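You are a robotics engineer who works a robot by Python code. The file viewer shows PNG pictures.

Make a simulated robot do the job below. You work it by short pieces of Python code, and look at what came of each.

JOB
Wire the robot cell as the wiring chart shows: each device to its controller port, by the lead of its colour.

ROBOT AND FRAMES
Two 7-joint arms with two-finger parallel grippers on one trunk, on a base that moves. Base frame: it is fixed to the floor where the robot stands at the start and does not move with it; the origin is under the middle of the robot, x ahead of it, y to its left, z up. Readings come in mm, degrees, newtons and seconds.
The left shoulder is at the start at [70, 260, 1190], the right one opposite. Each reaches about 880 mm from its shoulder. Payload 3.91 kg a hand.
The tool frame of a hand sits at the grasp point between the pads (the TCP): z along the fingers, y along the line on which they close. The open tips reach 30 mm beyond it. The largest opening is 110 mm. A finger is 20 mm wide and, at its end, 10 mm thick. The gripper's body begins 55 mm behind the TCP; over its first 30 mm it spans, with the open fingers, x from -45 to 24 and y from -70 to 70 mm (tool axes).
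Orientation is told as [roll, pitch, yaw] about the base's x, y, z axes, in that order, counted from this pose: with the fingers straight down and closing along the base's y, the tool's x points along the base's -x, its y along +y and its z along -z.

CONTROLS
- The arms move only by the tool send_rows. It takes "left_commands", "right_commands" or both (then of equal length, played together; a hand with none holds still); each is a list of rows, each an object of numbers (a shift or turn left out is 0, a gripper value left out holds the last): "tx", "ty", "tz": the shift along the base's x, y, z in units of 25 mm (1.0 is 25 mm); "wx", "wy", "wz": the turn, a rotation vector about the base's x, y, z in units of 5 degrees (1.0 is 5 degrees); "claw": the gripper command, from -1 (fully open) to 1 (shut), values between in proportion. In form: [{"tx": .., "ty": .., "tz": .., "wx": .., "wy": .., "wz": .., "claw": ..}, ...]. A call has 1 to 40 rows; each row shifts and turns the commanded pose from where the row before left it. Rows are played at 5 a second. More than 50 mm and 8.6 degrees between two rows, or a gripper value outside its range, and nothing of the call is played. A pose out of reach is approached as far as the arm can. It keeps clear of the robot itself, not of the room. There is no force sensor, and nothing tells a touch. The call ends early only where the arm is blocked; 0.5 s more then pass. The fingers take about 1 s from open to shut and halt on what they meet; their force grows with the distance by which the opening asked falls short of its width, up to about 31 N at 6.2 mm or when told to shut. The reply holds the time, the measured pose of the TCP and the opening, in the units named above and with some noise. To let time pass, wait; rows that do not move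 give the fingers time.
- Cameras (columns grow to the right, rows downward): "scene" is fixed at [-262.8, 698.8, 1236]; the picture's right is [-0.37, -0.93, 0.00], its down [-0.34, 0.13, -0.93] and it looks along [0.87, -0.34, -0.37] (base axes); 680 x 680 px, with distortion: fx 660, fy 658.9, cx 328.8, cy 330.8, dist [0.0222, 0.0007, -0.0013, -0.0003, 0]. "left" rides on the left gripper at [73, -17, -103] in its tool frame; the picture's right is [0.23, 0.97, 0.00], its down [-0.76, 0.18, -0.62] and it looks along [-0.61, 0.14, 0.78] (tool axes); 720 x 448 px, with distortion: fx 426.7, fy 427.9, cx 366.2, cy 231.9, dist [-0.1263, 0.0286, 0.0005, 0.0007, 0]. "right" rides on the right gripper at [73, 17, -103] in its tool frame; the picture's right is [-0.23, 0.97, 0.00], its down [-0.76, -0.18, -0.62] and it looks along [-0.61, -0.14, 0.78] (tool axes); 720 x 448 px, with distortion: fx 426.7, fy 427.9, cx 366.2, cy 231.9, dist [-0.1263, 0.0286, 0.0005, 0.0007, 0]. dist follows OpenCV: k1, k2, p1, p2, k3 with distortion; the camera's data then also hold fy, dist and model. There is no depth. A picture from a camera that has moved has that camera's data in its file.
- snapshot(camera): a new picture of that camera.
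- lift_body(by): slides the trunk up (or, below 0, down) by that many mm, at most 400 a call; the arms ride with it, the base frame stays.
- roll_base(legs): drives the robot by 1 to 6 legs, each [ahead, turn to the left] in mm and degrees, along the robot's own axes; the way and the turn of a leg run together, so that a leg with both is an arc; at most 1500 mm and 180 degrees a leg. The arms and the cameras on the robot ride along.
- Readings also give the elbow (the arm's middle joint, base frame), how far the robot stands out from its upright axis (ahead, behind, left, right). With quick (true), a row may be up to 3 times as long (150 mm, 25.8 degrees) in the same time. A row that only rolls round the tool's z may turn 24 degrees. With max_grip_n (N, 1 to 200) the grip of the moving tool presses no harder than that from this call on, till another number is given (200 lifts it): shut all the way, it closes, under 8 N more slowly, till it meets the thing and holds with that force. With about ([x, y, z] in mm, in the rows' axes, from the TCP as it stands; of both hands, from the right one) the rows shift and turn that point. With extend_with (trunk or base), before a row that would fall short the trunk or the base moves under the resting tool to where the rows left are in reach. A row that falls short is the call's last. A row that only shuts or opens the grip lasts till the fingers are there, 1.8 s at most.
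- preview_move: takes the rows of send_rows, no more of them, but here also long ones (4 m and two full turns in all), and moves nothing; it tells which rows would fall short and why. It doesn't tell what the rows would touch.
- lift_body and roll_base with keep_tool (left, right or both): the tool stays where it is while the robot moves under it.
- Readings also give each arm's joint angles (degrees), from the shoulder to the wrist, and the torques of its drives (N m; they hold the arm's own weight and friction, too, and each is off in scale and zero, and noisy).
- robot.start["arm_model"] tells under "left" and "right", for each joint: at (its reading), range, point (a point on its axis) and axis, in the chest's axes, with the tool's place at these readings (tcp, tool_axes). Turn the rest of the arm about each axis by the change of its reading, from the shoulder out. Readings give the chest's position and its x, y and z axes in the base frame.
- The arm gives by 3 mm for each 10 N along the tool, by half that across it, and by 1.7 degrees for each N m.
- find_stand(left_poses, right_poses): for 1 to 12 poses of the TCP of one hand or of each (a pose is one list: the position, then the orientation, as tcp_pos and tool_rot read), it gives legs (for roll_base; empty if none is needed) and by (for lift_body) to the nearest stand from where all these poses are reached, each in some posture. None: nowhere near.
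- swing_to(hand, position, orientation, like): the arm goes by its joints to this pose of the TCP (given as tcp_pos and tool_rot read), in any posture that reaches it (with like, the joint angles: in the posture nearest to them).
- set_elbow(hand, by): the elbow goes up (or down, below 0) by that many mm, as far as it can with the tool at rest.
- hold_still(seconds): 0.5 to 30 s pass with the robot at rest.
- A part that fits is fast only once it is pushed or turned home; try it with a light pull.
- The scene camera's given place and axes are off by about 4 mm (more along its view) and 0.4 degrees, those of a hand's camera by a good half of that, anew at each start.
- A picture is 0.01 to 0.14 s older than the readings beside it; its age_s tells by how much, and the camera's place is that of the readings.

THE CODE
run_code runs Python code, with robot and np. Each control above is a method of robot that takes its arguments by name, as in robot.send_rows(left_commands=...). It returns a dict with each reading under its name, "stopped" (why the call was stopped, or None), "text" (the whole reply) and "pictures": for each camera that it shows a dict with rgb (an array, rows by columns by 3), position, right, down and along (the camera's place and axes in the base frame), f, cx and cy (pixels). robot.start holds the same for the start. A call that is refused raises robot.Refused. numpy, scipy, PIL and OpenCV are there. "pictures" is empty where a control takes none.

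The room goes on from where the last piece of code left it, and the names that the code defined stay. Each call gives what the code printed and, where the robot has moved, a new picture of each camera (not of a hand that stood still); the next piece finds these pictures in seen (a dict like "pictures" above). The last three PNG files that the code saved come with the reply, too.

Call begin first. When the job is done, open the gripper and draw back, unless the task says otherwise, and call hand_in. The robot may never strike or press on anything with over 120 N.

Request:
begin()

```text
The code runs in /workdir/runs/start0.
time: 0.0
left_tcp_pos: [366.8, 436.3, 1081.5]
left_tool_rot: [0.0, 0.0, 0.1]
left_finger_gap: 110.1
left_joint angles: [-16.0, 127.0, 20.4, 129.0, -66.4, 27.1, 146.8]
left_joint torques: [9.34, 12.94, 6.04, -3.4, -0.1, 0.17, -0.08]
left_elbow: [161.3, 555.0, 1409.5]
right_tcp_pos: [456.8, 24.1, 1132.4]
right_tool_rot: [-0.1, 0.1, 0.0]
right_finger_gap: 110.0
right_joint angles: [129.7, -3.2, -104.8, 92.8, -70.4, 38.7, -172.5]
right_joint torques: [18.72, 5.46, 5.92, -3.84, 0.07, 0.1, 0.01]
right_elbow: [363.2, -205.8, 1423.2]
trunk travel left (down, up): [-700.0, 240.0]
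robot x, y, heading: [-2.7, 0.3, -0.1]
stands out: [504.0, 284.0, 640.0, 323.0]
chest position: [0.6, -0.6, 1190.0]
chest axes: [[1.0, 0.0, -0.0001], [0.0, 1.0, -0.0002], [0.0001, 0.0002, 1.0]]
at 0 s; pictures: scene, right, left
```

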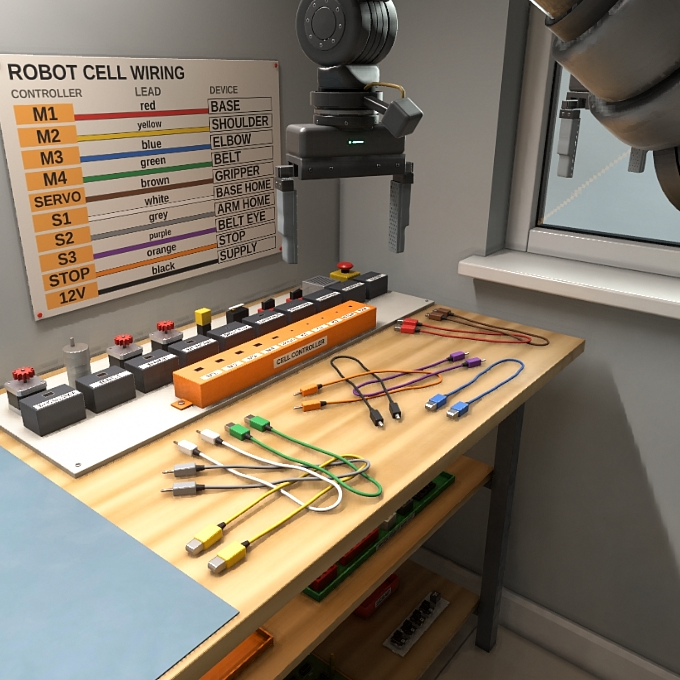

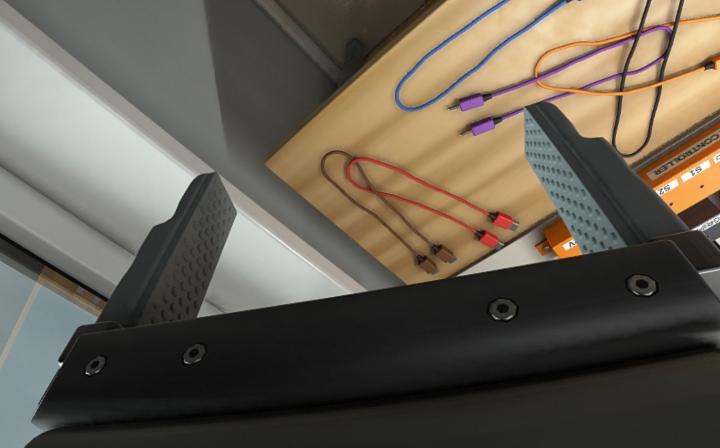

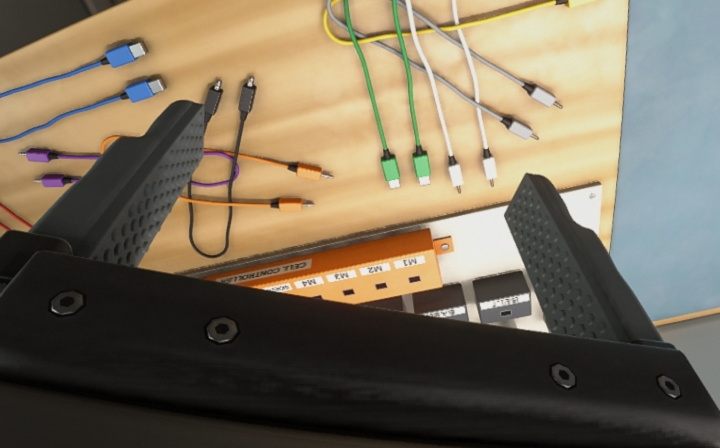

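```python
import cv2, time, json
from PIL import Image
print(robot.start.keys())
for k,v in robot.start.items():
    if k not in('pictures','text'): print(k, v)
P=robot.start['pictures']
for k,p in P.items():
    print(k,{a:b for a,b in p.items() if a!='rgb'})
def save(img,name,scale=1):
    im=Image.fromarray(img)
    if scale!=1: im=im.resize((int(im.width*scale),int(im.height*scale)),Image.LANCZOS)
    im.save(name)
s=P['scene']['rgb']
save(s[40:340,0:320],'a.png',3.5)
save(s[240:480,0:440],'b.png',3)
save(s[290:600,140:600],'c.png',2.7)
```

```text
dict_keys(['stopped', 'text', 'time', 'left_tcp_pos', 'left_tool_rot', 'left_finger_gap', 'left_joint angles', 'left_joint torques', 'left_elbow', 'right_tcp_pos', 'right_tool_rot', 'right_finger_gap', 'right_joint angles', 'right_joint torques', 'right_elbow', 'trunk travel left (down, up)', 'robot x, y, heading', 'stands out', 'chest position', 'chest axes', 'pictures', 'arm_model'])
stopped None
time 0.0
left_tcp_pos [366.8, 436.3, 1081.5]
left_tool_rot [0.0, 0.0, 0.1]
left_finger_gap 110.1
left_joint angles [-16.0, 127.0, 20.4, 129.0, -66.4, 27.1, 146.8]
left_joint torques [9.34, 12.94, 6.04, -3.4, -0.1, 0.17, -0.08]
left_elbow [161.3, 555.0, 1409.5]
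right_tcp_pos [456.8, 24.1, 1132.4]
right_tool_rot [-0.1, 0.1, 0.0]
right_finger_gap 110.0
right_joint angles [129.7, -3.2, -104.8, 92.8, -70.4, 38.7, -172.5]
right_joint torques [18.72, 5.46, 5.92, -3.84, 0.07, 0.1, 0.01]
right_elbow [363.2, -205.8, 1423.2]
trunk travel left (down, up) [-700.0, 240.0]
robot x, y, heading [-2.7, 0.3, -0.1]
stands out [504.0, 284.0, 640.0, 323.0]
chest position [0.6, -0.6, 1190.0]
chest axes [[1.0, 0.0, -0.0001], [0.0, 1.0, -0.0002], [0.0001, 0.0002, 1.0]]
arm_model {'left': {'at': [-16.0, 127.0, 20.41, 129.04, -66.36, 27.06, 146.81], 'range': [[-66.0, 170.0], [-23.0, 147.0], [-147.0, 147.0], [2.0, 144.0], [-84.0, 84.0], [-115.0, 115.0], [-172.0, 172.0]], 'point': [[69.8, 187.5, 0.1], [69.8, 259.9, 0.1], [88.7, 350.5, 65.8], [162.9, 555.5, 219.4], [338.0, 416.1, 150.7], [367.5, 435.5, 81.6], [367.5, 435.5, 26.6]], 'axis': [[0.0, -1.0, -0.0002], [0.9613, 0.0001, -0.2755], [-0.1658, -0.7985, -0.5787], [0.129, 0.5642, -0.8155], [-0.7446, -0.4881, -0.4554], [-0.5483, 0.8363, 0.0002], [-0.0005, -0.0005, 1.0]], 'slides': [False, False, False, False, False, False, False], 'tcp': [367.6, 435.6, -108.4], 'tool_axes': [[-1.0, -0.001, -0.0005], [-0.001, 1.0, 0.0005], [0.0005, 0.0005, -1.0]]}, 'right': {'at': [129.7, -3.16, -104.78, 92.82, -70.42, 38.73, -172.46], 'range': [[-66.0, 170.0], [-23.0, 147.0], [-147.0, 147.0], [2.0, 144.0], [-84.0, 84.0], [-115.0, 115.0], [-172.0, 172.0]], 'point': [[69.8, -188.1, 0.0], [69.8, -260.4, 0.0], [157.0, -254.2, 72.4], [364.3, -209.7, 234.3], [407.8, 16.6, 193.1], [455.9, 23.0, 132.6], [455.9, 23.1, 77.6]], 'axis': [[0.0, -1.0, -0.0002], [0.6389, 0.0002, -0.7693], [0.7681, 0.0549, 0.6379], [-0.6286, 0.2545, 0.7349], [0.7732, 0.1023, 0.6258], [-0.1314, 0.9913, 0.0003], [0.0002, 0.0003, -1.0]], 'slides': [False,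 False, False, False, False, False, False], 'tcp': [455.9, 23.1, -57.4], 'tool_axes': [[-1.0, -0.0001, -0.0002], [-0.0001, 1.0, 0.0003], [0.0002, 0.0003, -1.0]]}}
scene {'position': array([-262.8,  698.8, 1236. ]), 'right': array([-0.3665, -0.9304,  0.    ]), 'down': array([-0.34  ,  0.1339, -0.9308]), 'along': array([ 0.8661, -0.3411, -0.3655]), 'f': 660.0, 'cx': 328.8, 'cy': 330.8, 'fy': 658.9, 'dist': array([ 0.0222,  0.0007, -0.0013, -0.0003,  0.    ]), 'model': 'radial', 'age_s': 0.031}
right {'position': array([ 383.7,   41.2, 1233.6]), 'right': array([2.268e-01, 9.740e-01, 3.000e-04]), 'down': array([ 0.7619, -0.1776,  0.6229]), 'along': array([ 0.6067, -0.1411, -0.7823]), 'f': 426.7, 'cx': 366.2, 'cy': 231.9, 'fy': 427.9, 'dist': array([-0.1263,  0.0286,  0.0005,  0.0007,  0.    ]), 'model': 'radial', 'age_s': 0.035}
left {'position': array([ 295.4,  419.4, 1183. ]), 'right': array([-2.282e-01,  9.736e-01, -1.000e-04]), 'down': array([0.7614, 0.1786, 0.6232]), 'along': array([ 0.6067,  0.1421, -0.7821]), 'f': 426.7, 'cx': 366.2, 'cy': 231.9, 'fy': 427.9, 'dist': array([-0.1263,  0.0286,  0.0005,  0.0007,  0.    ]), 'model': 'radial', 'age_s': 0.046}
at 0 s; pictures: a.png, b.png, c.png
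```

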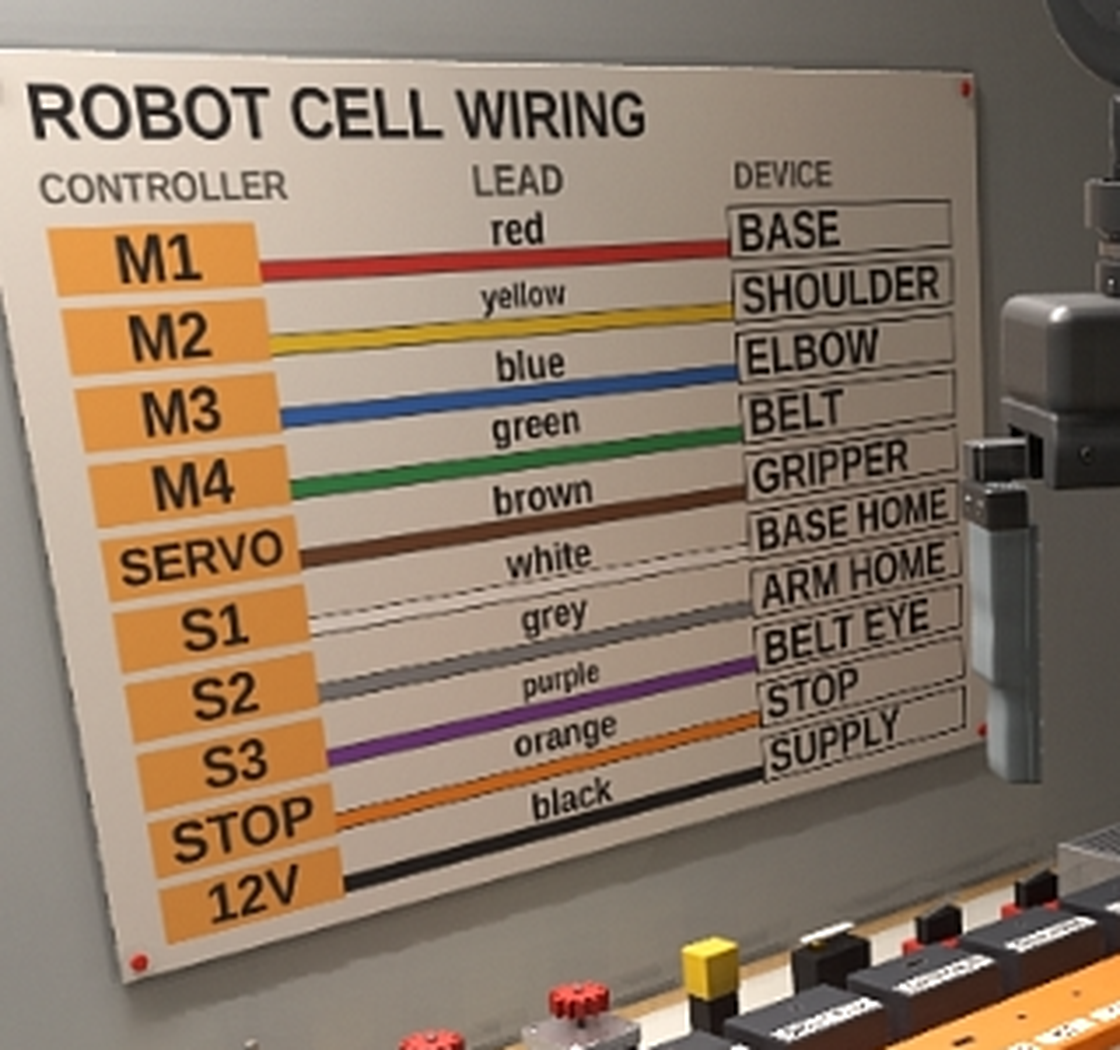

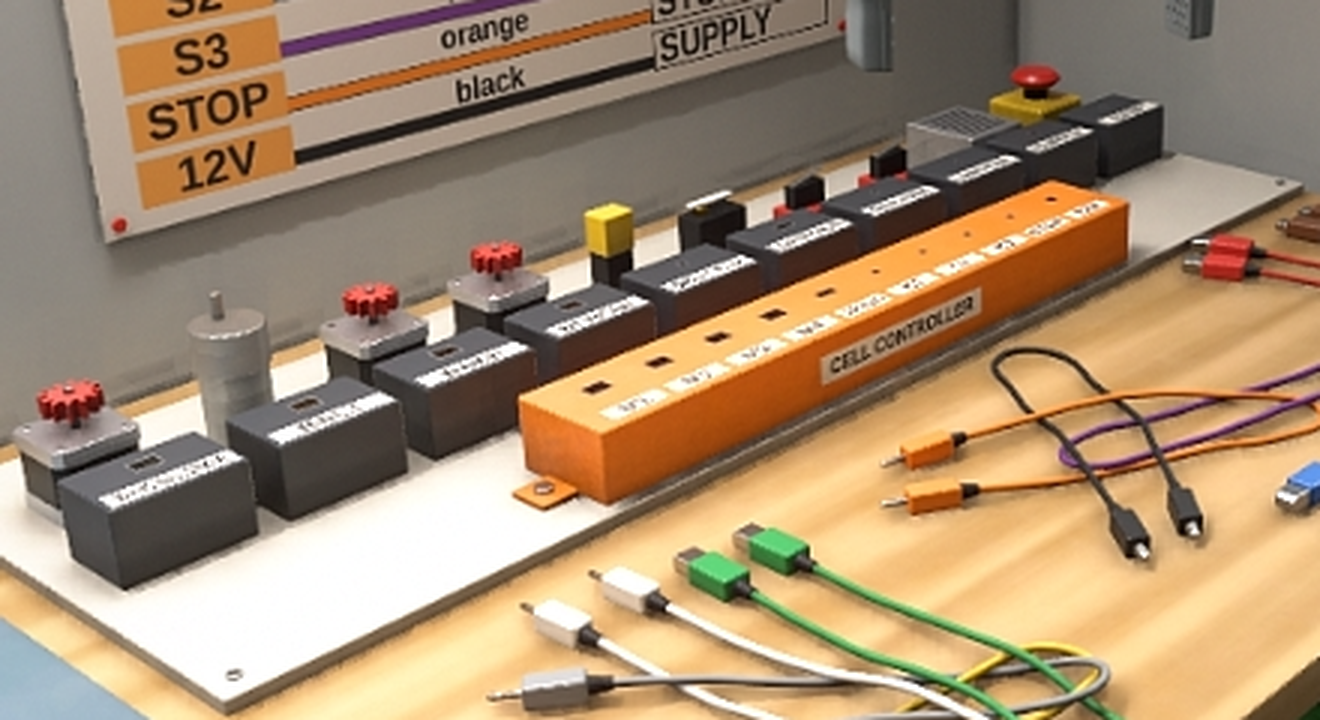

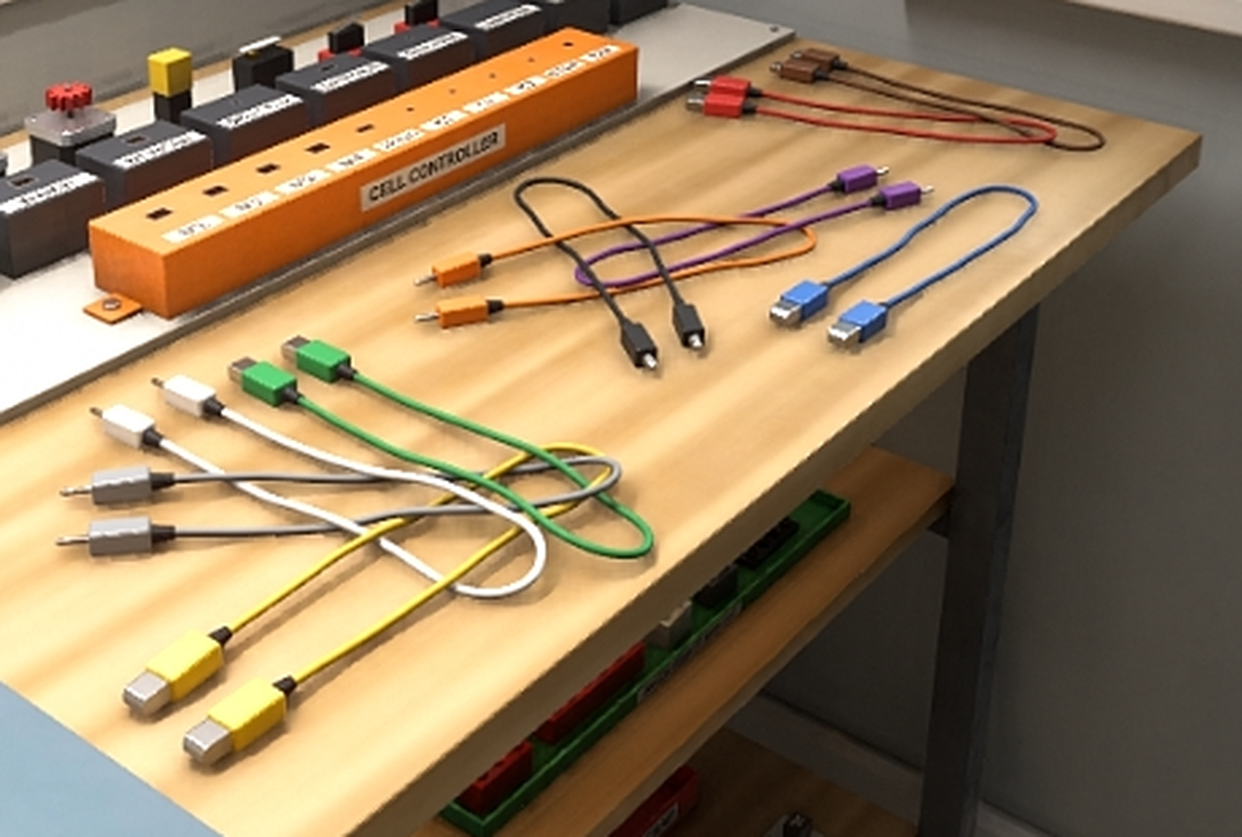

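```python
from scipy.spatial.transform import Rotation as Rot
from scipy.optimize import least_squares
np.set_printoptions(precision=2,suppress=True,linewidth=160)
def Kof(p): return np.array([[p['f'],0,p['cx']],[0,p['fy'],p['cy']],[0,0,1.]])
def Rof(p):
    M=np.array([p['right'],p['down'],p['along']],float).T
    u,s,vt=np.linalg.svd(M); return u@vt
def ray(p,uv):
    uv=np.array(uv,float).reshape(-1,1,2)
    n=cv2.undistortPointsIter(uv,Kof(p),np.array(p['dist'],float),None,None,(3,50,1e-9)).reshape(-1,2)
    d=np.c_[n,np.ones(len(n))]@Rof(p).T
    d/=np.linalg.norm(d,axis=1)[:,None]
    return d[0] if len(d)==1 else d
def proj(p,X):
    X=np.array(X,float).reshape(-1,3)
    c=(X-p['position'])@Rof(p)
    uv,_=cv2.projectPoints(c,np.zeros(3),np.zeros(3),Kof(p),np.array(p['dist'],float))
    uv=uv.reshape(-1,2)
    return uv[0] if len(uv)==1 else uv
def onz(p,uv,z):
    d=ray(p,uv); o=np.array(p['position'],float)
    if d.ndim==1: return o+d*(z-o[2])/d[2]
    return o+d*((z-o[2])/d[:,2])[:,None]
def tri(obs):
    A=np.zeros((3,3));b=np.zeros(3)
    for p,uv in obs:
        d=ray(p,uv);M=np.eye(3)-np.outer(d,d);A+=M;b+=M@p['position']
    X=np.linalg.solve(A,b)
    return X,[np.round(proj(p,X)-uv,1) for p,uv in obs]
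S,L,R=P['scene'],P['left'],P['right']
print('table corner',tri([(S,(585,340)),(R,(265,163))]))
print('board corner',tri([(S,(76,476)),(L,(601,183))]))
print('M1',tri([(S,(199,369)),(L,(414,279))]))
print('purple',tri([(S,(457,357)),(R,(483,126)),(L,(53,181))]))
print('blue',tri([(S,(458,410)),(L,(120,56))]))
print('yellow..')
```

```text
table corner (array([ 600.23, -136.73,  782.94]), [array([-1.4, -0.3]), array([-1.8, -1. ])])
board corner (array([473.81, 733.37, 785.64]), [array([-0.4, -0.3]), array([-0.3, -0.4])])
M1 (array([623.79, 553.36, 830.97]), [array([0.1, 0.1]), array([0.1, 0.1])])
purple (array([609.83, 123.03, 788.25]), [array([-0.4, -0.9]), array([-1. , -0.2]), array([ 0.9, -0.7])])
blue (array([451.9 , 216.9 , 783.28]), [array([ 0.6, -0.1]), array([0.9, 0.4])])
yellow..
at 0 s; pictures: none, as the robot has not moved
```

```python
def topview(p,z,x0,x1,y0,y1,res=1.0,grid=50):
    # image: up = +x, left = +y
    xs=np.arange(x1,x0,-res); ys=np.arange(y1,y0,-res)
    X,Y=np.meshgrid(xs,ys,indexing='ij')
    W=np.c_[X.ravel(),Y.ravel(),np.full(X.size,z)]
    c=(W-p['position'])@Rof(p)
    x=c[:,0]/c[:,2];y=c[:,1]/c[:,2];r2=x*x+y*y
    k1,k2,p1,p2,k3=p['dist']
    f=1+k1*r2+k2*r2*r2
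    u=(x*f+2*p1*x*y+p2*(r2+2*x*x))*p['f']+p['cx']; v=(y*f+p1*(r2+2*y*y)+2*p2*x*y)*p['fy']+p['cy']
    bad=(c[:,2]<1)|(r2>2.0); u[bad]=-10
    im=cv2.remap(p['rgb'],u.reshape(X.shape).astype(np.float32),v.reshape(X.shape).astype(np.float32),cv2.INTER_CUBIC)
    if grid:
        for gx in np.arange(np.ceil(x0/grid)*grid,x1,grid):
            r=int(round((x1-gx)/res)); cv2.line(im,(0,r),(12,r),(255,0,0),1); cv2.putText(im,str(int(gx)),(14,r+4),0,0.4,(255,0,0),1)
        for gy in np.arange(np.ceil(y0/grid)*grid,y1,grid):
            r=int(round((y1-gy)/res)); cv2.line(im,(r,0),(r,12),(255,0,0),1); cv2.putText(im,str(int(gy)),(r-12,24),0,0.4,(255,0,0),1)
    return im
save(topview(S,782,50,1100,-250,950,1.0,100),'a.png')
for uv in [(585,340),(239,613),(160,680),(0,450),(435,301),(76,476),(0,428)]: print(uv,onz(S,uv,782))
for uv in [(173,372),(201,384),(377,305),(350,300)]: print(uv,onz(S,uv,831))
print(tri([(S,(201,384)),(L,(431,229))]))
```

```text
(585, 340) [ 599.92 -139.83  782.  ]
(239, 613) [195.68 604.89 782.  ]
(160, 680) [150.86 680.66 782.  ]
(0, 450) [576.99 821.13 782.  ]
(435, 301) [891.76   1.42 782.  ]
(76, 476) [478.84 733.22 782.  ]
(0, 428) [638.85 824.71 782.  ]
(173, 372) [627.39 590.38 831.  ]
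(201, 384) [573.22 560.63 831.  ]
(377, 305) [786.69 188.84 831.  ]
(350, 300) [831.83 224.23 831.  ]
(array([554.54, 556.47, 833.36]), [array([5.6, 3.5]), array([5.5, 6.6])])
at 0 s; pictures: a.png
```

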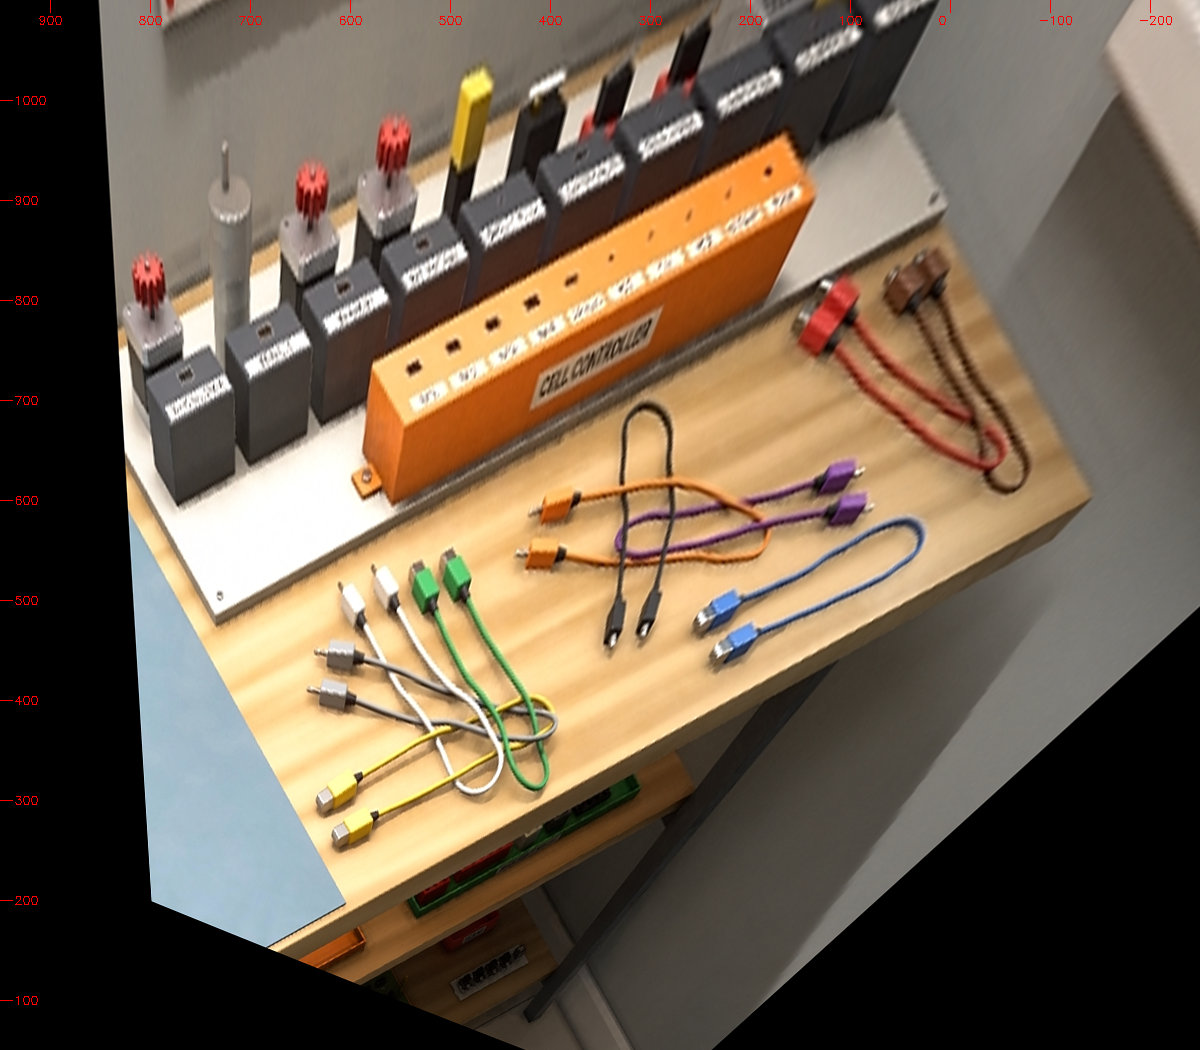

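```python
for i in range(5):
    t=time.time(); r=robot.snapshot(camera='left'); p=r['pictures']['left']
    print(round(time.time()-t,2),[k for k in r.keys()] if i==0 else '',r.get('left_tcp_pos'),r.get('left_tool_rot'),p['position'],np.round(p['right'],4).tolist(),np.round(p['along'],4).tolist())
print(r['text'])
for i in range(4):
    t=time.time(); r=robot.hold_still(seconds=0.5)
    print(round(time.time()-t,2),r['time'],r['left_tcp_pos'],r['left_tool_rot'],r['right_tcp_pos'],r['right_tool_rot'],r['left_joint angles'],r['left_joint torques'],r['chest position'],r['robot x, y, heading'])
# sill and wall
for uv in [(458,262),(470,256),(680,297)]: print(uv,ray(S,uv))
print(onz(S,(497,590),0),onz(S,(680,665),0),onz(S,(487,650),0), onz(S,(500,620),0))
```

```text
1.09 ['stopped', 'text', 'taken', 'pictures'] None None [ 295.4  419.4 1183. ] [-0.2282, 0.9736, -0.0001] [0.6067, 0.1421, -0.7821]
0.66  None None [ 295.4  419.4 1183. ] [-0.2282, 0.9736, -0.0001] [0.6067, 0.1421, -0.7821]
0.7  None None [ 295.4  419.4 1183. ] [-0.2282, 0.9736, -0.0001] [0.6067, 0.1421, -0.7821]
0.71  None None [ 295.4  419.4 1183. ] [-0.2282, 0.9736, -0.0001] [0.6067, 0.1421, -0.7821]
2.18  None None [ 295.4  419.4 1183. ] [-0.2282, 0.9736, -0.0001] [0.6067, 0.1421, -0.7821]
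taken
0.29 0.5 [366.8, 436.3, 1081.5] [0.0, 0.0, 0.1] [456.8, 24.1, 1132.5] [-0.1, 0.1, 0.0] [-16.0, 127.0, 20.4, 129.0, -66.4, 27.0, 146.8] [9.14, 13.15, 5.95, -3.41, -0.1, 0.21, -0.06] [0.6, -0.6, 1190.0] [-2.7, 0.3, -0.1]
0.26 1.0 [366.8, 436.3, 1081.5] [0.0, 0.0, 0.1] [456.8, 24.1, 1132.4] [-0.1, 0.1, 0.0] [-16.0, 127.0, 20.4, 129.0, -66.4, 27.1, 146.8] [8.87, 13.34, 5.67, -3.35, -0.14, 0.18, -0.09] [0.6, -0.6, 1190.0] [-2.7, 0.3, -0.1]
0.26 1.5 [366.8, 436.3, 1081.5] [0.0, 0.0, 0.1] [456.8, 24.1, 1132.4] [-0.1, 0.1, 0.0] [-16.0, 127.0, 20.4, 129.0, -66.4, 27.1, 146.8] [8.95, 13.06, 5.98, -3.49, -0.1, 0.18, -0.06] [0.6, -0.6, 1190.0] [-2.7, 0.3, -0.1]
0.27 2.0 [366.8, 436.3, 1081.5] [0.0, 0.0, 0.1] [456.8, 24.1, 1132.4] [-0.1, 0.1, 0.0] [-16.0, 127.0, 20.4, 129.0, -66.4, 27.1, 146.8] [9.33, 12.92, 6.02, -3.58, -0.14, 0.2, -0.05] [0.6, -0.6, 1190.0] [-2.7, 0.3, -0.1]
(458, 262) [ 0.81 -0.52 -0.26]
(470, 256) [ 0.8  -0.54 -0.25]
(680, 297) [ 0.61 -0.74 -0.28]
[ 819.39 -189.27    0.  ] [ 481.82 -434.26    0.  ] [669.93 -57.7    0.  ] [ 733.54 -137.84    0.  ]
at 2 s; pictures: scene
```

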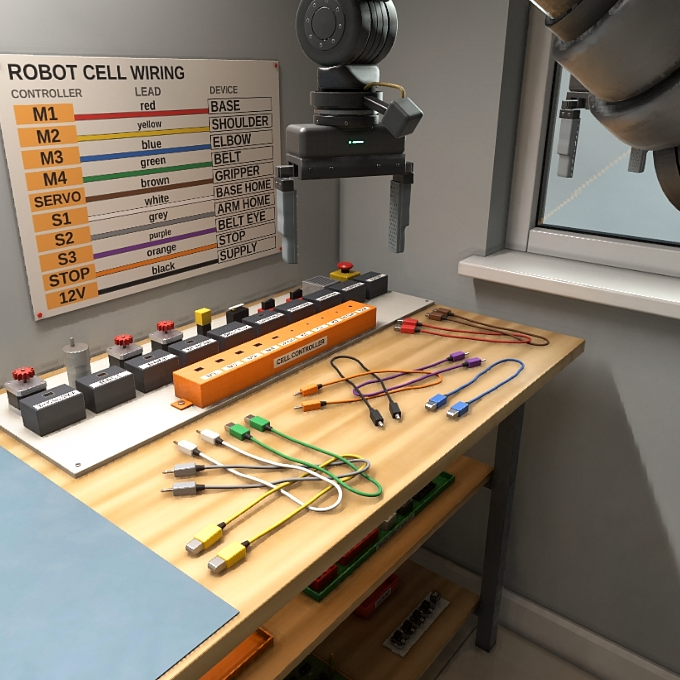

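```python
TH=np.radians(29.5)
def B2W(p):  # bench (u,v,z) -> base
    p=np.array(p,float); return p@Rot.from_euler('z',TH).as_matrix().T
def W2B(p):
    p=np.array(p,float); return p@Rot.from_euler('z',TH).as_matrix()
def lineplane(p,uv1,uv2): 
    n=np.cross(ray(p,uv1),ray(p,uv2)); return n/np.linalg.norm(n),p['position']
n,o=lineplane(R,(0,5),(378,288))
for uv in [(458,262),(680,303),(458,273),(680,319)]:
    d=ray(S,uv); t=((o-S['position'])@n)/(d@n); print(uv,W2B(S['position']+t*d))
for uv in [(585,340),(239,613),(160,680),(0,450),(435,301),(76,476)]: print(uv,W2B(onz(S,uv,782)))
print('back edge',W2B(onz(S,(50,372),782)),W2B(onz(S,(270,298),782)))
AM=robot.start['arm_model']
def fk(hand,q,full=False):
    m=AM[hand]; Rm=np.eye(3); t=np.zeros(3); pts=[];axs=[]
    for i in range(7):
        a=np.array(m['axis'][i]);a=a/np.linalg.norm(a);pt=np.array(m['point'][i])
        pts.append(Rm@pt+t);axs.append(Rm@a)
        Ri=Rot.from_rotvec(a*np.radians(q[i]-m['at'][i])).as_matrix()
        t=t+Rm@(pt-Ri@pt); Rm=Rm@Ri
    T=np.array(m['tool_axes']).T
    u,s,vt=np.linalg.svd(T);T=u@vt
    if full: return Rm@np.array(m['tcp'])+t,Rm@T,np.array(pts),np.array(axs)
    return Rm@np.array(m['tcp'])+t,Rm@T
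for h in('left','right'):
    for q in ([0,0,0,0,0,0,0],[0,0,0,90,0,0,0]):
        p,Rm,pts,axs=fk(h,q,True); print(h,q,p);print(Rm.T);print(np.c_[pts,axs])
```

```text
(458, 262) [ 699.1  -379.3   893.74]
(680, 303) [ 310.43 -392.89  890.14]
(458, 273) [ 707.33 -398.51  865.75]
(680, 319) [ 309.7  -416.47  856.23]
(585, 340) [ 453.29 -417.11  782.  ]
(239, 613) [468.17 430.11 782.  ]
(160, 680) [466.47 518.13 782.  ]
(0, 450) [906.53 430.56 782.  ]
(435, 301) [ 776.85 -437.89  782.  ]
(76, 476) [777.82 402.37 782.  ]
back edge [1078.07  265.12  782.  ] [1063.41 -231.76  782.  ]
left [0, 0, 0, 0, 0, 0, 0] [  70.01  260.19 -877.93]
[[-1. -0.  0.]
 [-0.  1.  0.]
 [-0.  0. -1.]]
[[  69.8   187.5     0.1     0.     -1.     -0.  ]
 [  69.8   259.9     0.1     1.      0.      0.  ]
 [  69.9   259.97 -113.4    -0.     -0.      1.  ]
 [ 100.92  260.06 -378.28    0.     -1.     -0.  ]
 [  69.9   260.14 -610.33    1.      0.      0.  ]
 [  69.95  260.11 -687.93    0.     -1.     -0.  ]
 [  69.98  260.13 -742.93    0.     -0.      1.  ]]
left [0, 0, 0, 90, 0, 0, 0] [ 600.57  260.12 -409.19]
[[-0.  0. -1.]
 [-0.  1.  0.]
 [ 1.  0. -0.]]
[[  69.8   187.5     0.1     0.     -1.     -0.  ]
 [  69.8   259.9     0.1     1.      0.      0.  ]
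 [  69.9   259.97 -113.4    -0.     -0.      1.  ]
 [ 100.92  260.06 -378.28    0.     -1.     -0.  ]
 [ 332.98  260.11 -409.3    -0.     -0.      1.  ]
 [ 410.57  260.07 -409.25   -0.     -1.     -0.  ]
 [ 465.57  260.08 -409.21   -1.     -0.      0.  ]]
right [0, 0, 0, 0, 0, 0, 0] [  69.92 -260.48 -878.08]
[[-1.  0. -0.]
 [ 0.  1.  0.]
 [ 0.  0. -1.]]
[[  69.8  -188.1     0.      0.     -1.     -0.  ]
 [  69.81 -260.4    -0.02   -1.      0.     -0.  ]
 [  69.81 -260.42 -113.53    0.      0.     -1.  ]
 [ 100.87 -260.41 -378.49   -0.     -1.     -0.  ]
 [  69.9  -260.37 -610.52   -1.      0.     -0.  ]
 [  69.92 -260.37 -688.08   -0.     -1.     -0.  ]
 [  69.93 -260.45 -743.08    0.      0.     -1.  ]]
right [0, 0, 0, 90, 0, 0, 0] [ 600.47 -260.54 -409.44]
[[ 0.  0. -1.]
 [ 0.  1.  0.]
 [ 1. -0.  0.]]
[[  69.8  -188.1     0.      0.     -1.     -0.  ]
 [  69.81 -260.4    -0.02   -1.      0.     -0.  ]
 [  69.81 -260.42 -113.53    0.      0.     -1.  ]
 [ 100.87 -260.41 -378.49   -0.     -1.     -0.  ]
 [ 332.91 -260.39 -409.46    0.      0.     -1.  ]
 [ 410.47 -260.41 -409.43   -0.     -1.     -0.  ]
 [ 465.47 -260.49 -409.43    1.     -0.      0.  ]]
at 2 s; pictures: none, as the robot has not moved
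```

```python
R0=np.diag([-1.,1.,-1.])
def rpy2R(rpy): return Rot.from_euler('xyz',rpy,degrees=True).as_matrix()@R0
def R2rpy(Rm): return Rot.from_matrix(Rm@R0.T).as_euler('xyz',degrees=True)
ST={'r':robot.start}
CLAW={'left':-1.0,'right':-1.0}
def upd(r):
    if 'left_tcp_pos' in r: ST['r']=r
    if r.get('stopped'): print('STOPPED:',r['stopped'])
    return r
def pose(h):
    r=ST['r']; return np.array(r[h+'_tcp_pos'],float),rpy2R(r[h+'_tool_rot'])
def RB(): return Rot.from_euler('z',TH).as_matrix()
def poseB(h):
    p,Rm=pose(h); return W2B(p),RB().T@Rm
def status(hs=('left','right')):
    r=ST['r']
    for h in hs:
        p,Rm=poseB(h)
        print(h,'B',p,'z',Rm[:,2],'x',Rm[:,0],'gap',r[h+'_finger_gap'],'q',r[h+'_joint angles'],'elb',W2B(r[h+'_elbow']))
    print('t',r['time'],'base',W2B(r['robot x, y, heading'][:2]+[0])[:2],r['robot x, y, heading'][2],'chest z',r['chest position'][2],'out',r['stands out'])
r=upd(robot.roll_base(legs=[[0,29.6]]))
status()
print(r['text'])
```

```text
left B [ 366.89  436.87 1081.  ] z [ 0.  0. -1.] x [-1.  0.  0.] gap 110.1 q [-16.1, 127.0, 20.4, 129.0, -66.3, 27.0, 146.8] elb [ 163.18  556.49 1408.8 ]
right B [ 456.28   24.83 1133.2 ] z [ 0. -0. -1.] x [-1. -0.  0.] gap 110.0 q [129.7, -3.2, -104.8, 92.7, -70.4, 38.8, -172.6] elb [ 363.51 -208.19 1422.5 ]
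t 4.3 base [-0.62  0.12] 29.5 chest z 1190.1 out [504.0, 284.0, 640.0, 323.0]
time: 4.3
left_tcp_pos: [104.2, 560.9, 1081.0]
left_tool_rot: [0.0, 0.0, 29.5]
left_finger_gap: 110.1
left_joint angles: [-16.1, 127.0, 20.4, 129.0, -66.3, 27.0, 146.8]
left_joint torques: [9.4, 13.09, 5.82, -3.0, -0.16, 0.14, -0.1]
left_elbow: [-132.0, 564.7, 1408.8]
right_tcp_pos: [384.9, 246.3, 1133.2]
right_tool_rot: [-0.1, 0.0, 29.5]
right_finger_gap: 110.0
right_joint angles: [129.7, -3.2, -104.8, 92.7, -70.4, 38.8, -172.6]
right_joint torques: [18.33, 5.23, 6.17, -3.66, 0.06, 0.04, -0.07]
right_elbow: [418.9, -2.2, 1422.5]
trunk travel left (down, up): [-700.0, 240.0]
robot x, y, heading: [-0.6, -0.2, 29.5]
stands out: [504.0, 284.0, 640.0, 323.0]
chest position: [-1.0, 0.6, 1190.1]
chest axes: [[0.8701, 0.493, 0.0001], [-0.493, 0.8701, -0.0007], [-0.0004, 0.0006, 1.0]]
at 4 s; pictures: scene, right, left
```

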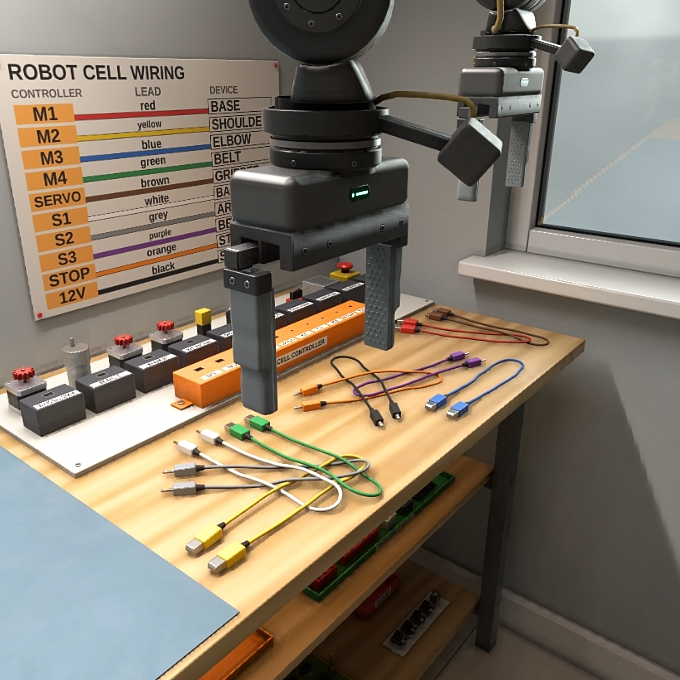

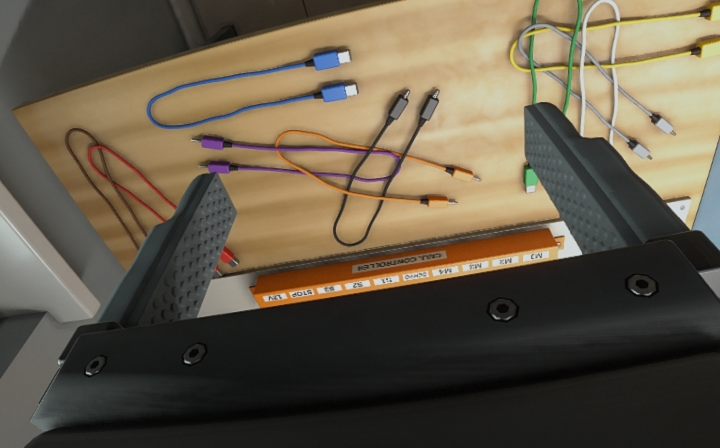

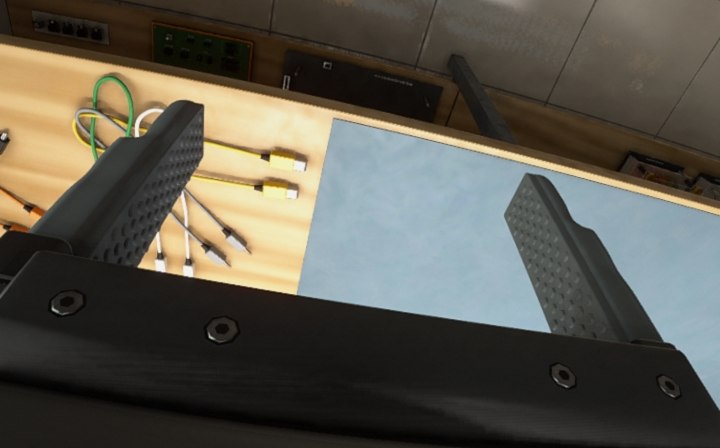

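```python
def gap2claw(g): return float(np.clip(1-2*g/110.,-1,1))
def mkrows(dp,rv,n,claw=None):
    rows=[]
    for i in range(n):
        d=dict(tx=dp[0]/n/25,ty=dp[1]/n/25,tz=dp[2]/n/25,wx=rv[0]/n/5,wy=rv[1]/n/5,wz=rv[2]/n/5)
        d={k:float(v) for k,v in d.items()}
        if claw is not None: d['claw']=float(claw)
        rows.append(d)
    return rows
def send(h,rows,**kw):
    r=None
    for i in range(0,len(rows),40):
        r=upd(robot.send_rows(**{h+'_commands':rows[i:i+40]},**kw))
        if r.get('stopped'): break
    return r
rows=mkrows([0,0,0],[0,0,-180],12)
r=upd(robot.send_rows(left_commands=rows,right_commands=rows))
status()
print(r['pictures'].keys())
```

```text
left B [ 367.23  436.45 1081.4 ] z [-0. -0. -1.] x [ 1.  0. -0.] gap 110.1 q [-14.9, 129.2, 17.0, 129.0, -63.0, 27.3, -33.2] elb [ 158.71  546.96 1420.8 ]
right B [ 456.62   24.41 1133.1 ] z [-0.  0. -1.] x [ 1. -0. -0.] gap 110.0 q [129.4, -3.1, -104.3, 92.5, -71.1, 38.6, 7.3] elb [ 364.25 -209.53 1425.3 ]
t 7.2 base [-0.62  0.12] 29.5 chest z 1188.8 out [558.0, 284.0, 632.0, 323.0]
dict_keys([])
at 7 s; pictures: scene, right, left
```

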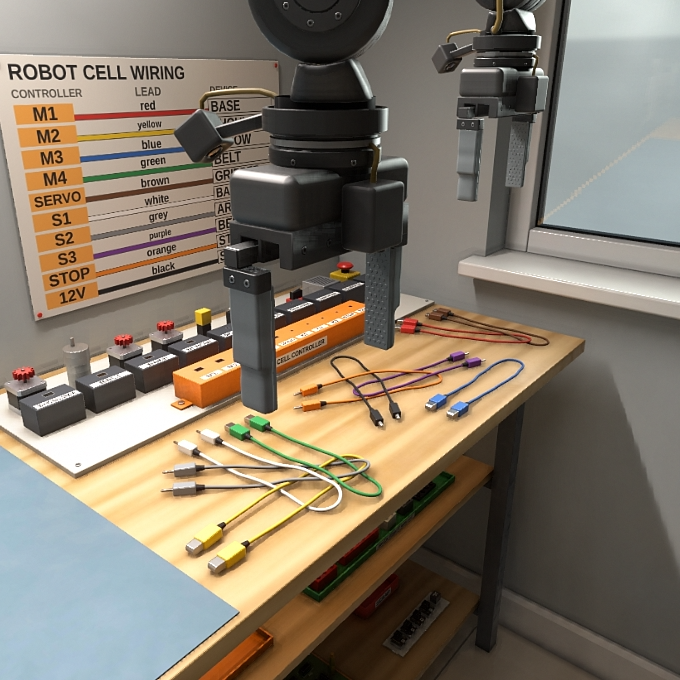

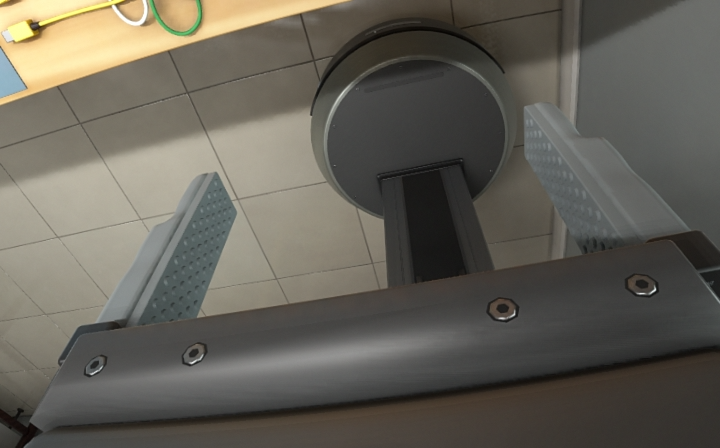

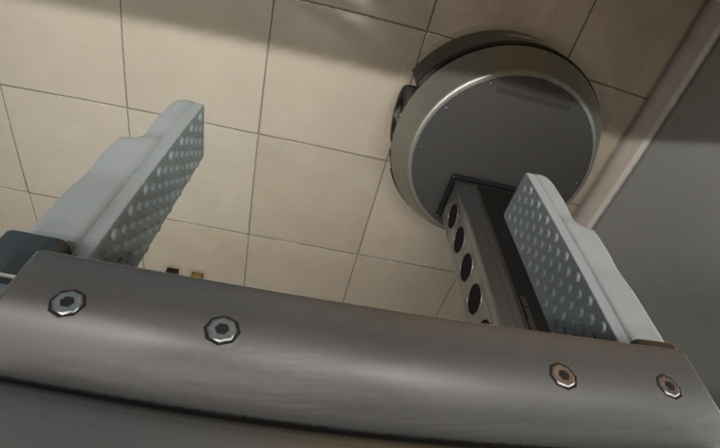

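```python
for c,uv in [('right',(562,30)),('right',(552,240)),('left',(690,50)),('left',(580,215))]: print(W2B(onz(seen[c],uv,0)))
for uv in [(400,27),(330,60),(480,45)]: print('base',W2B(onz(seen['right'],uv,100)),W2B(onz(seen['right'],uv,200)))
def rotv(Ra,Rb): return np.degrees(Rot.from_matrix(Rb@Ra.T).as_rotvec())
def toolR(z,x):
    z=np.array(z,float);z/=np.linalg.norm(z);x=np.array(x,float);x=x-z*(x@z);x/=np.linalg.norm(x)
    return np.c_[x,np.cross(z,x),z]
def tiltR(tilt,az=0,flip=False):
    # fingers lean from straight down toward azimuth az (bench frame); camera on the upper/far side unless flip
    t=np.radians(tilt);a=np.radians(az);h=np.array([np.cos(a),np.sin(a),0]);Z=np.array([0,0,1.])
    z=np.sin(t)*h-np.cos(t)*Z; x=np.cos(t)*h+np.sin(t)*Z
    return toolR(z,-x if flip else x)
def plan(h,p,Rm,v=30,w=6,start=None,claw=None,nmin=1):
    p0,R0_=start if start is not None else poseB(h)
    if p is None:p=p0
    if Rm is None:Rm=R0_
    dp=B2W(np.array(p,float)-p0); rv=B2W(rotv(R0_,Rm))
    n=int(max(nmin,np.ceil(np.linalg.norm(dp)/v),np.ceil(np.linalg.norm(rv)/w)))
    return mkrows(dp,rv,n,claw)
def move(h,p=None,Rm=None,v=30,w=6,gap=None,quiet=False,**kw):
    p0,R_=poseB(h)
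    p=p0 if p is None else np.array(p,float); Rm=R_ if Rm is None else Rm
    r=send(h,plan(h,p,Rm,v,w,claw=None if gap is None else gap2claw(gap)),**kw)
    p1,R1=poseB(h); e=p1-p; er=rotv(Rm,R1)
    if not quiet or np.linalg.norm(e)>3 or np.linalg.norm(er)>1.5: print(h,'at',p1,'err',e,er,'gap',r[h+'_finger_gap'],'q',r[h+'_joint angles'],'elb',np.round(W2B(r[h+'_elbow'])))
    return r
def snap(c): return robot.snapshot(camera=c)['pictures'][c]
pv=robot.preview_move(left_commands=plan('left',[380,330,900],tiltR(60,-20)))
print(pv['text'])
```

```text
[ 147.64 -464.11    0.  ]
[-631.7  -453.29    0.  ]
[ 372.84 -505.74    0.  ]
[-232.92 -483.44    0.  ]
base [269.26 -17.48 100.  ] [292.26 -15.29 200.  ]
base [229.13 176.7  100.  ] [255.67 161.77 200.  ]
base [ 181.48 -211.78  100.  ] [ 212.22 -192.47  200.  ]
left hand would fall short: row 4, 5, 6, 7, 8, 9, 10, 11 (row 4: joint 4 at its end (1 is at the shoulder); short by 6.0 mm and 2.0 degrees; another posture of the arm reaches the last pose; with extend_with the robot looks for a place from which the rows are in reach)
at 7 s; pictures: scene
```

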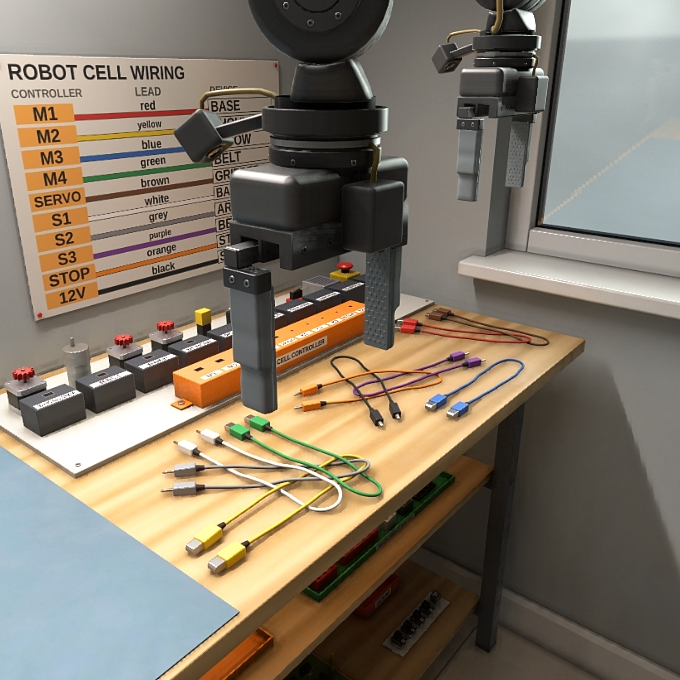

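```python
def prev(h,p,Rm,**k):
    t=robot.preview_move(**{h+'_commands':plan(h,p,Rm,**k)[:40]})['text']; print(t); return t
prev('left',[390,380,900],tiltR(25,0))
move('left',[390,380,900],tiltR(25,0))
move('right',[560,0,1080],tiltR(35,0))
status()
```

```text
every row is in reach
left at [389.85 380.79 899.9 ] err [-0.15  0.79 -0.1 ] [-0.   0.   0.3] gap 110.1 q [-54.4, 122.4, 22.9, 142.2, -41.6, -37.5, -26.0] elb [ 260.  572. 1290.]
right at [ 560.32   -1.05 1079.4 ] err [ 0.32 -1.05 -0.6 ] [0.16 0.2  0.11] gap 110.0 q [126.0, -3.2, -114.4, 103.0, -65.8, -4.3, 15.1] elb [ 382. -210. 1399.]
left B [390.02 380.47 900.3 ] z [ 0.42  0.   -0.91] x [0.91 0.   0.42] gap 110.1 q [-54.5, 122.3, 22.9, 142.1, -41.5, -37.5, -26.3] elb [ 258.98  572.49 1290.4 ]
right B [ 560.32   -1.05 1079.4 ] z [ 0.57  0.   -0.82] x [ 0.82 -0.    0.57] gap 110.0 q [126.0, -3.2, -114.4, 103.0, -65.8, -4.3, 15.1] elb [ 381.75 -210.47 1399.1 ]
t 10.8 base [-0.62  0.12] 29.5 chest z 1191.2 out [585.0, 284.0, 654.0, 323.0]
at 11 s; pictures: scene, right, left
```

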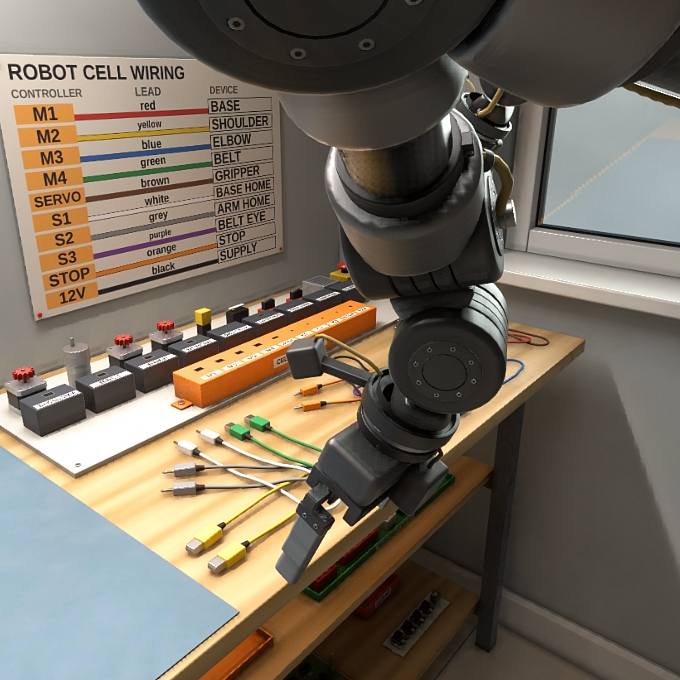

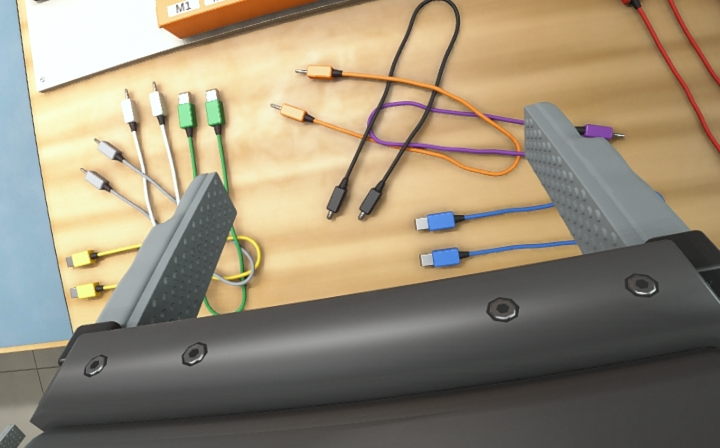

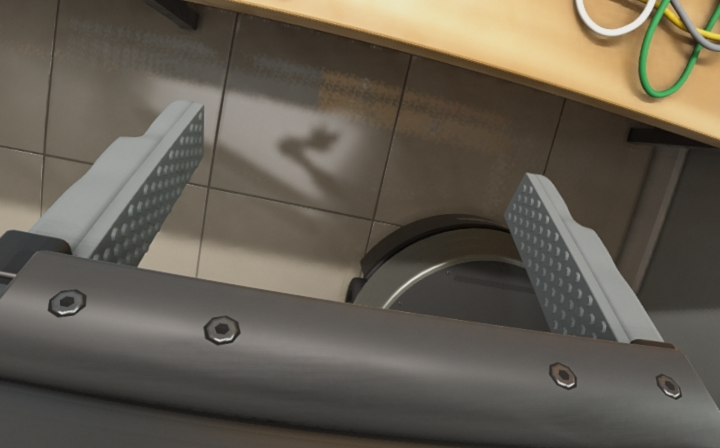

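```python
for uv in [(197,28),(628,141)]: print('leg',W2B(onz(seen['left'],uv,0)))
print('base front',W2B(onz(seen['left'],(450,214),60)))
for uv in [(300,610),(492,468),(420,672),(477,603)]: print(uv,[W2B(onz(S,uv,z))[:2] for z in (150,200,500,550)])
move('left',[480,380,1030],tiltR(25,0))
```

```text
leg [567.58 719.7    0.  ]
leg [ 551.25 -382.78    0.  ]
base front [273.59  68.78  60.  ]
(300, 610) [array([862.83, -86.56]), array([828.42, -48.62]), array([621.94, 179.05]), array([587.53, 217.  ])]
(492, 468) [array([ 787.64, -854.56]), array([ 756.69, -781.25]), array([ 570.98, -341.43]), array([ 540.03, -268.12])]
(420, 672) [array([ 578.18, -114.7 ]), array([556.88, -75.45]), array([429.03, 159.99]), array([407.72, 199.23])]
(477, 603) [array([ 575.35, -346.05]), array([ 554.18, -296.16]), array([427.11,   3.19]), array([405.93,  53.09])]
left at [ 481.51  379.72 1028.1 ] err [ 1.51 -0.28 -1.9 ] [-0.  -0.  -0.3] gap 110.1 q [-35.4, 130.2, 28.4, 130.1, -48.6, -7.7, -23.3] elb [ 238.  538. 1383.]
at 13 s; pictures: scene, left
```

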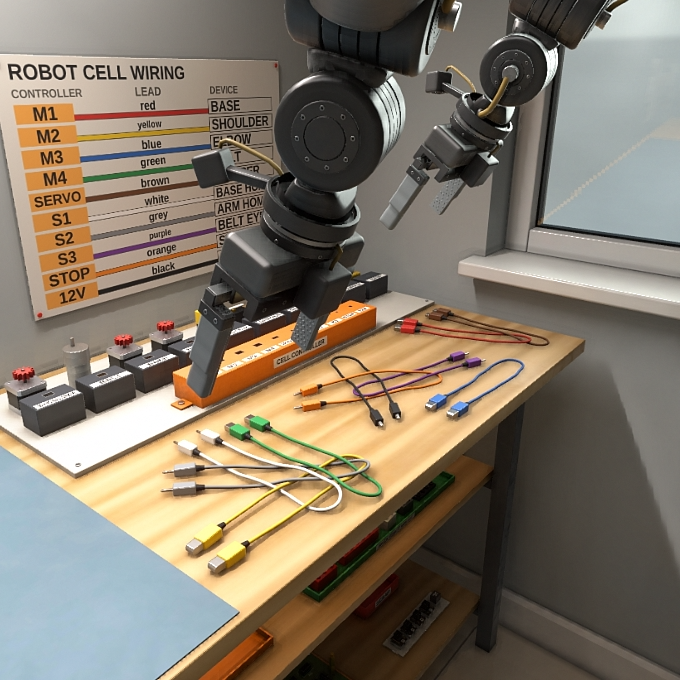

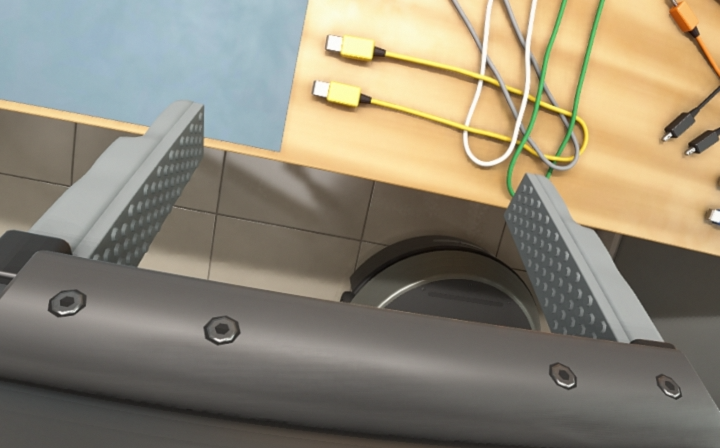

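```python
a=np.degrees(np.arctan2(110,225));d=float(np.hypot(110,225))
r=upd(robot.roll_base(legs=[[0,a],[d,0],[0,-a]]))
status()
```

```text
left B [ 708.03  488.48 1028.3 ] z [ 0.42 -0.01 -0.91] x [ 0.91 -0.01  0.42] gap 110.1 q [-35.3, 130.1, 28.2, 130.2, -48.6, -7.7, -23.3] elb [ 465.52  646.94 1383.9 ]
right B [ 787.4   108.08 1080.  ] z [ 0.57  0.   -0.82] x [ 0.82 -0.    0.57] gap 110.0 q [125.9, -3.2, -114.3, 103.1, -65.9, -4.5, 15.1] elb [ 606.89 -101.51 1401.8 ]
t 17.7 base [225.49 111.41] 29.1 chest z 1190.1 out [585.0, 284.0, 623.0, 323.0]
at 18 s; pictures: scene, right, left
```

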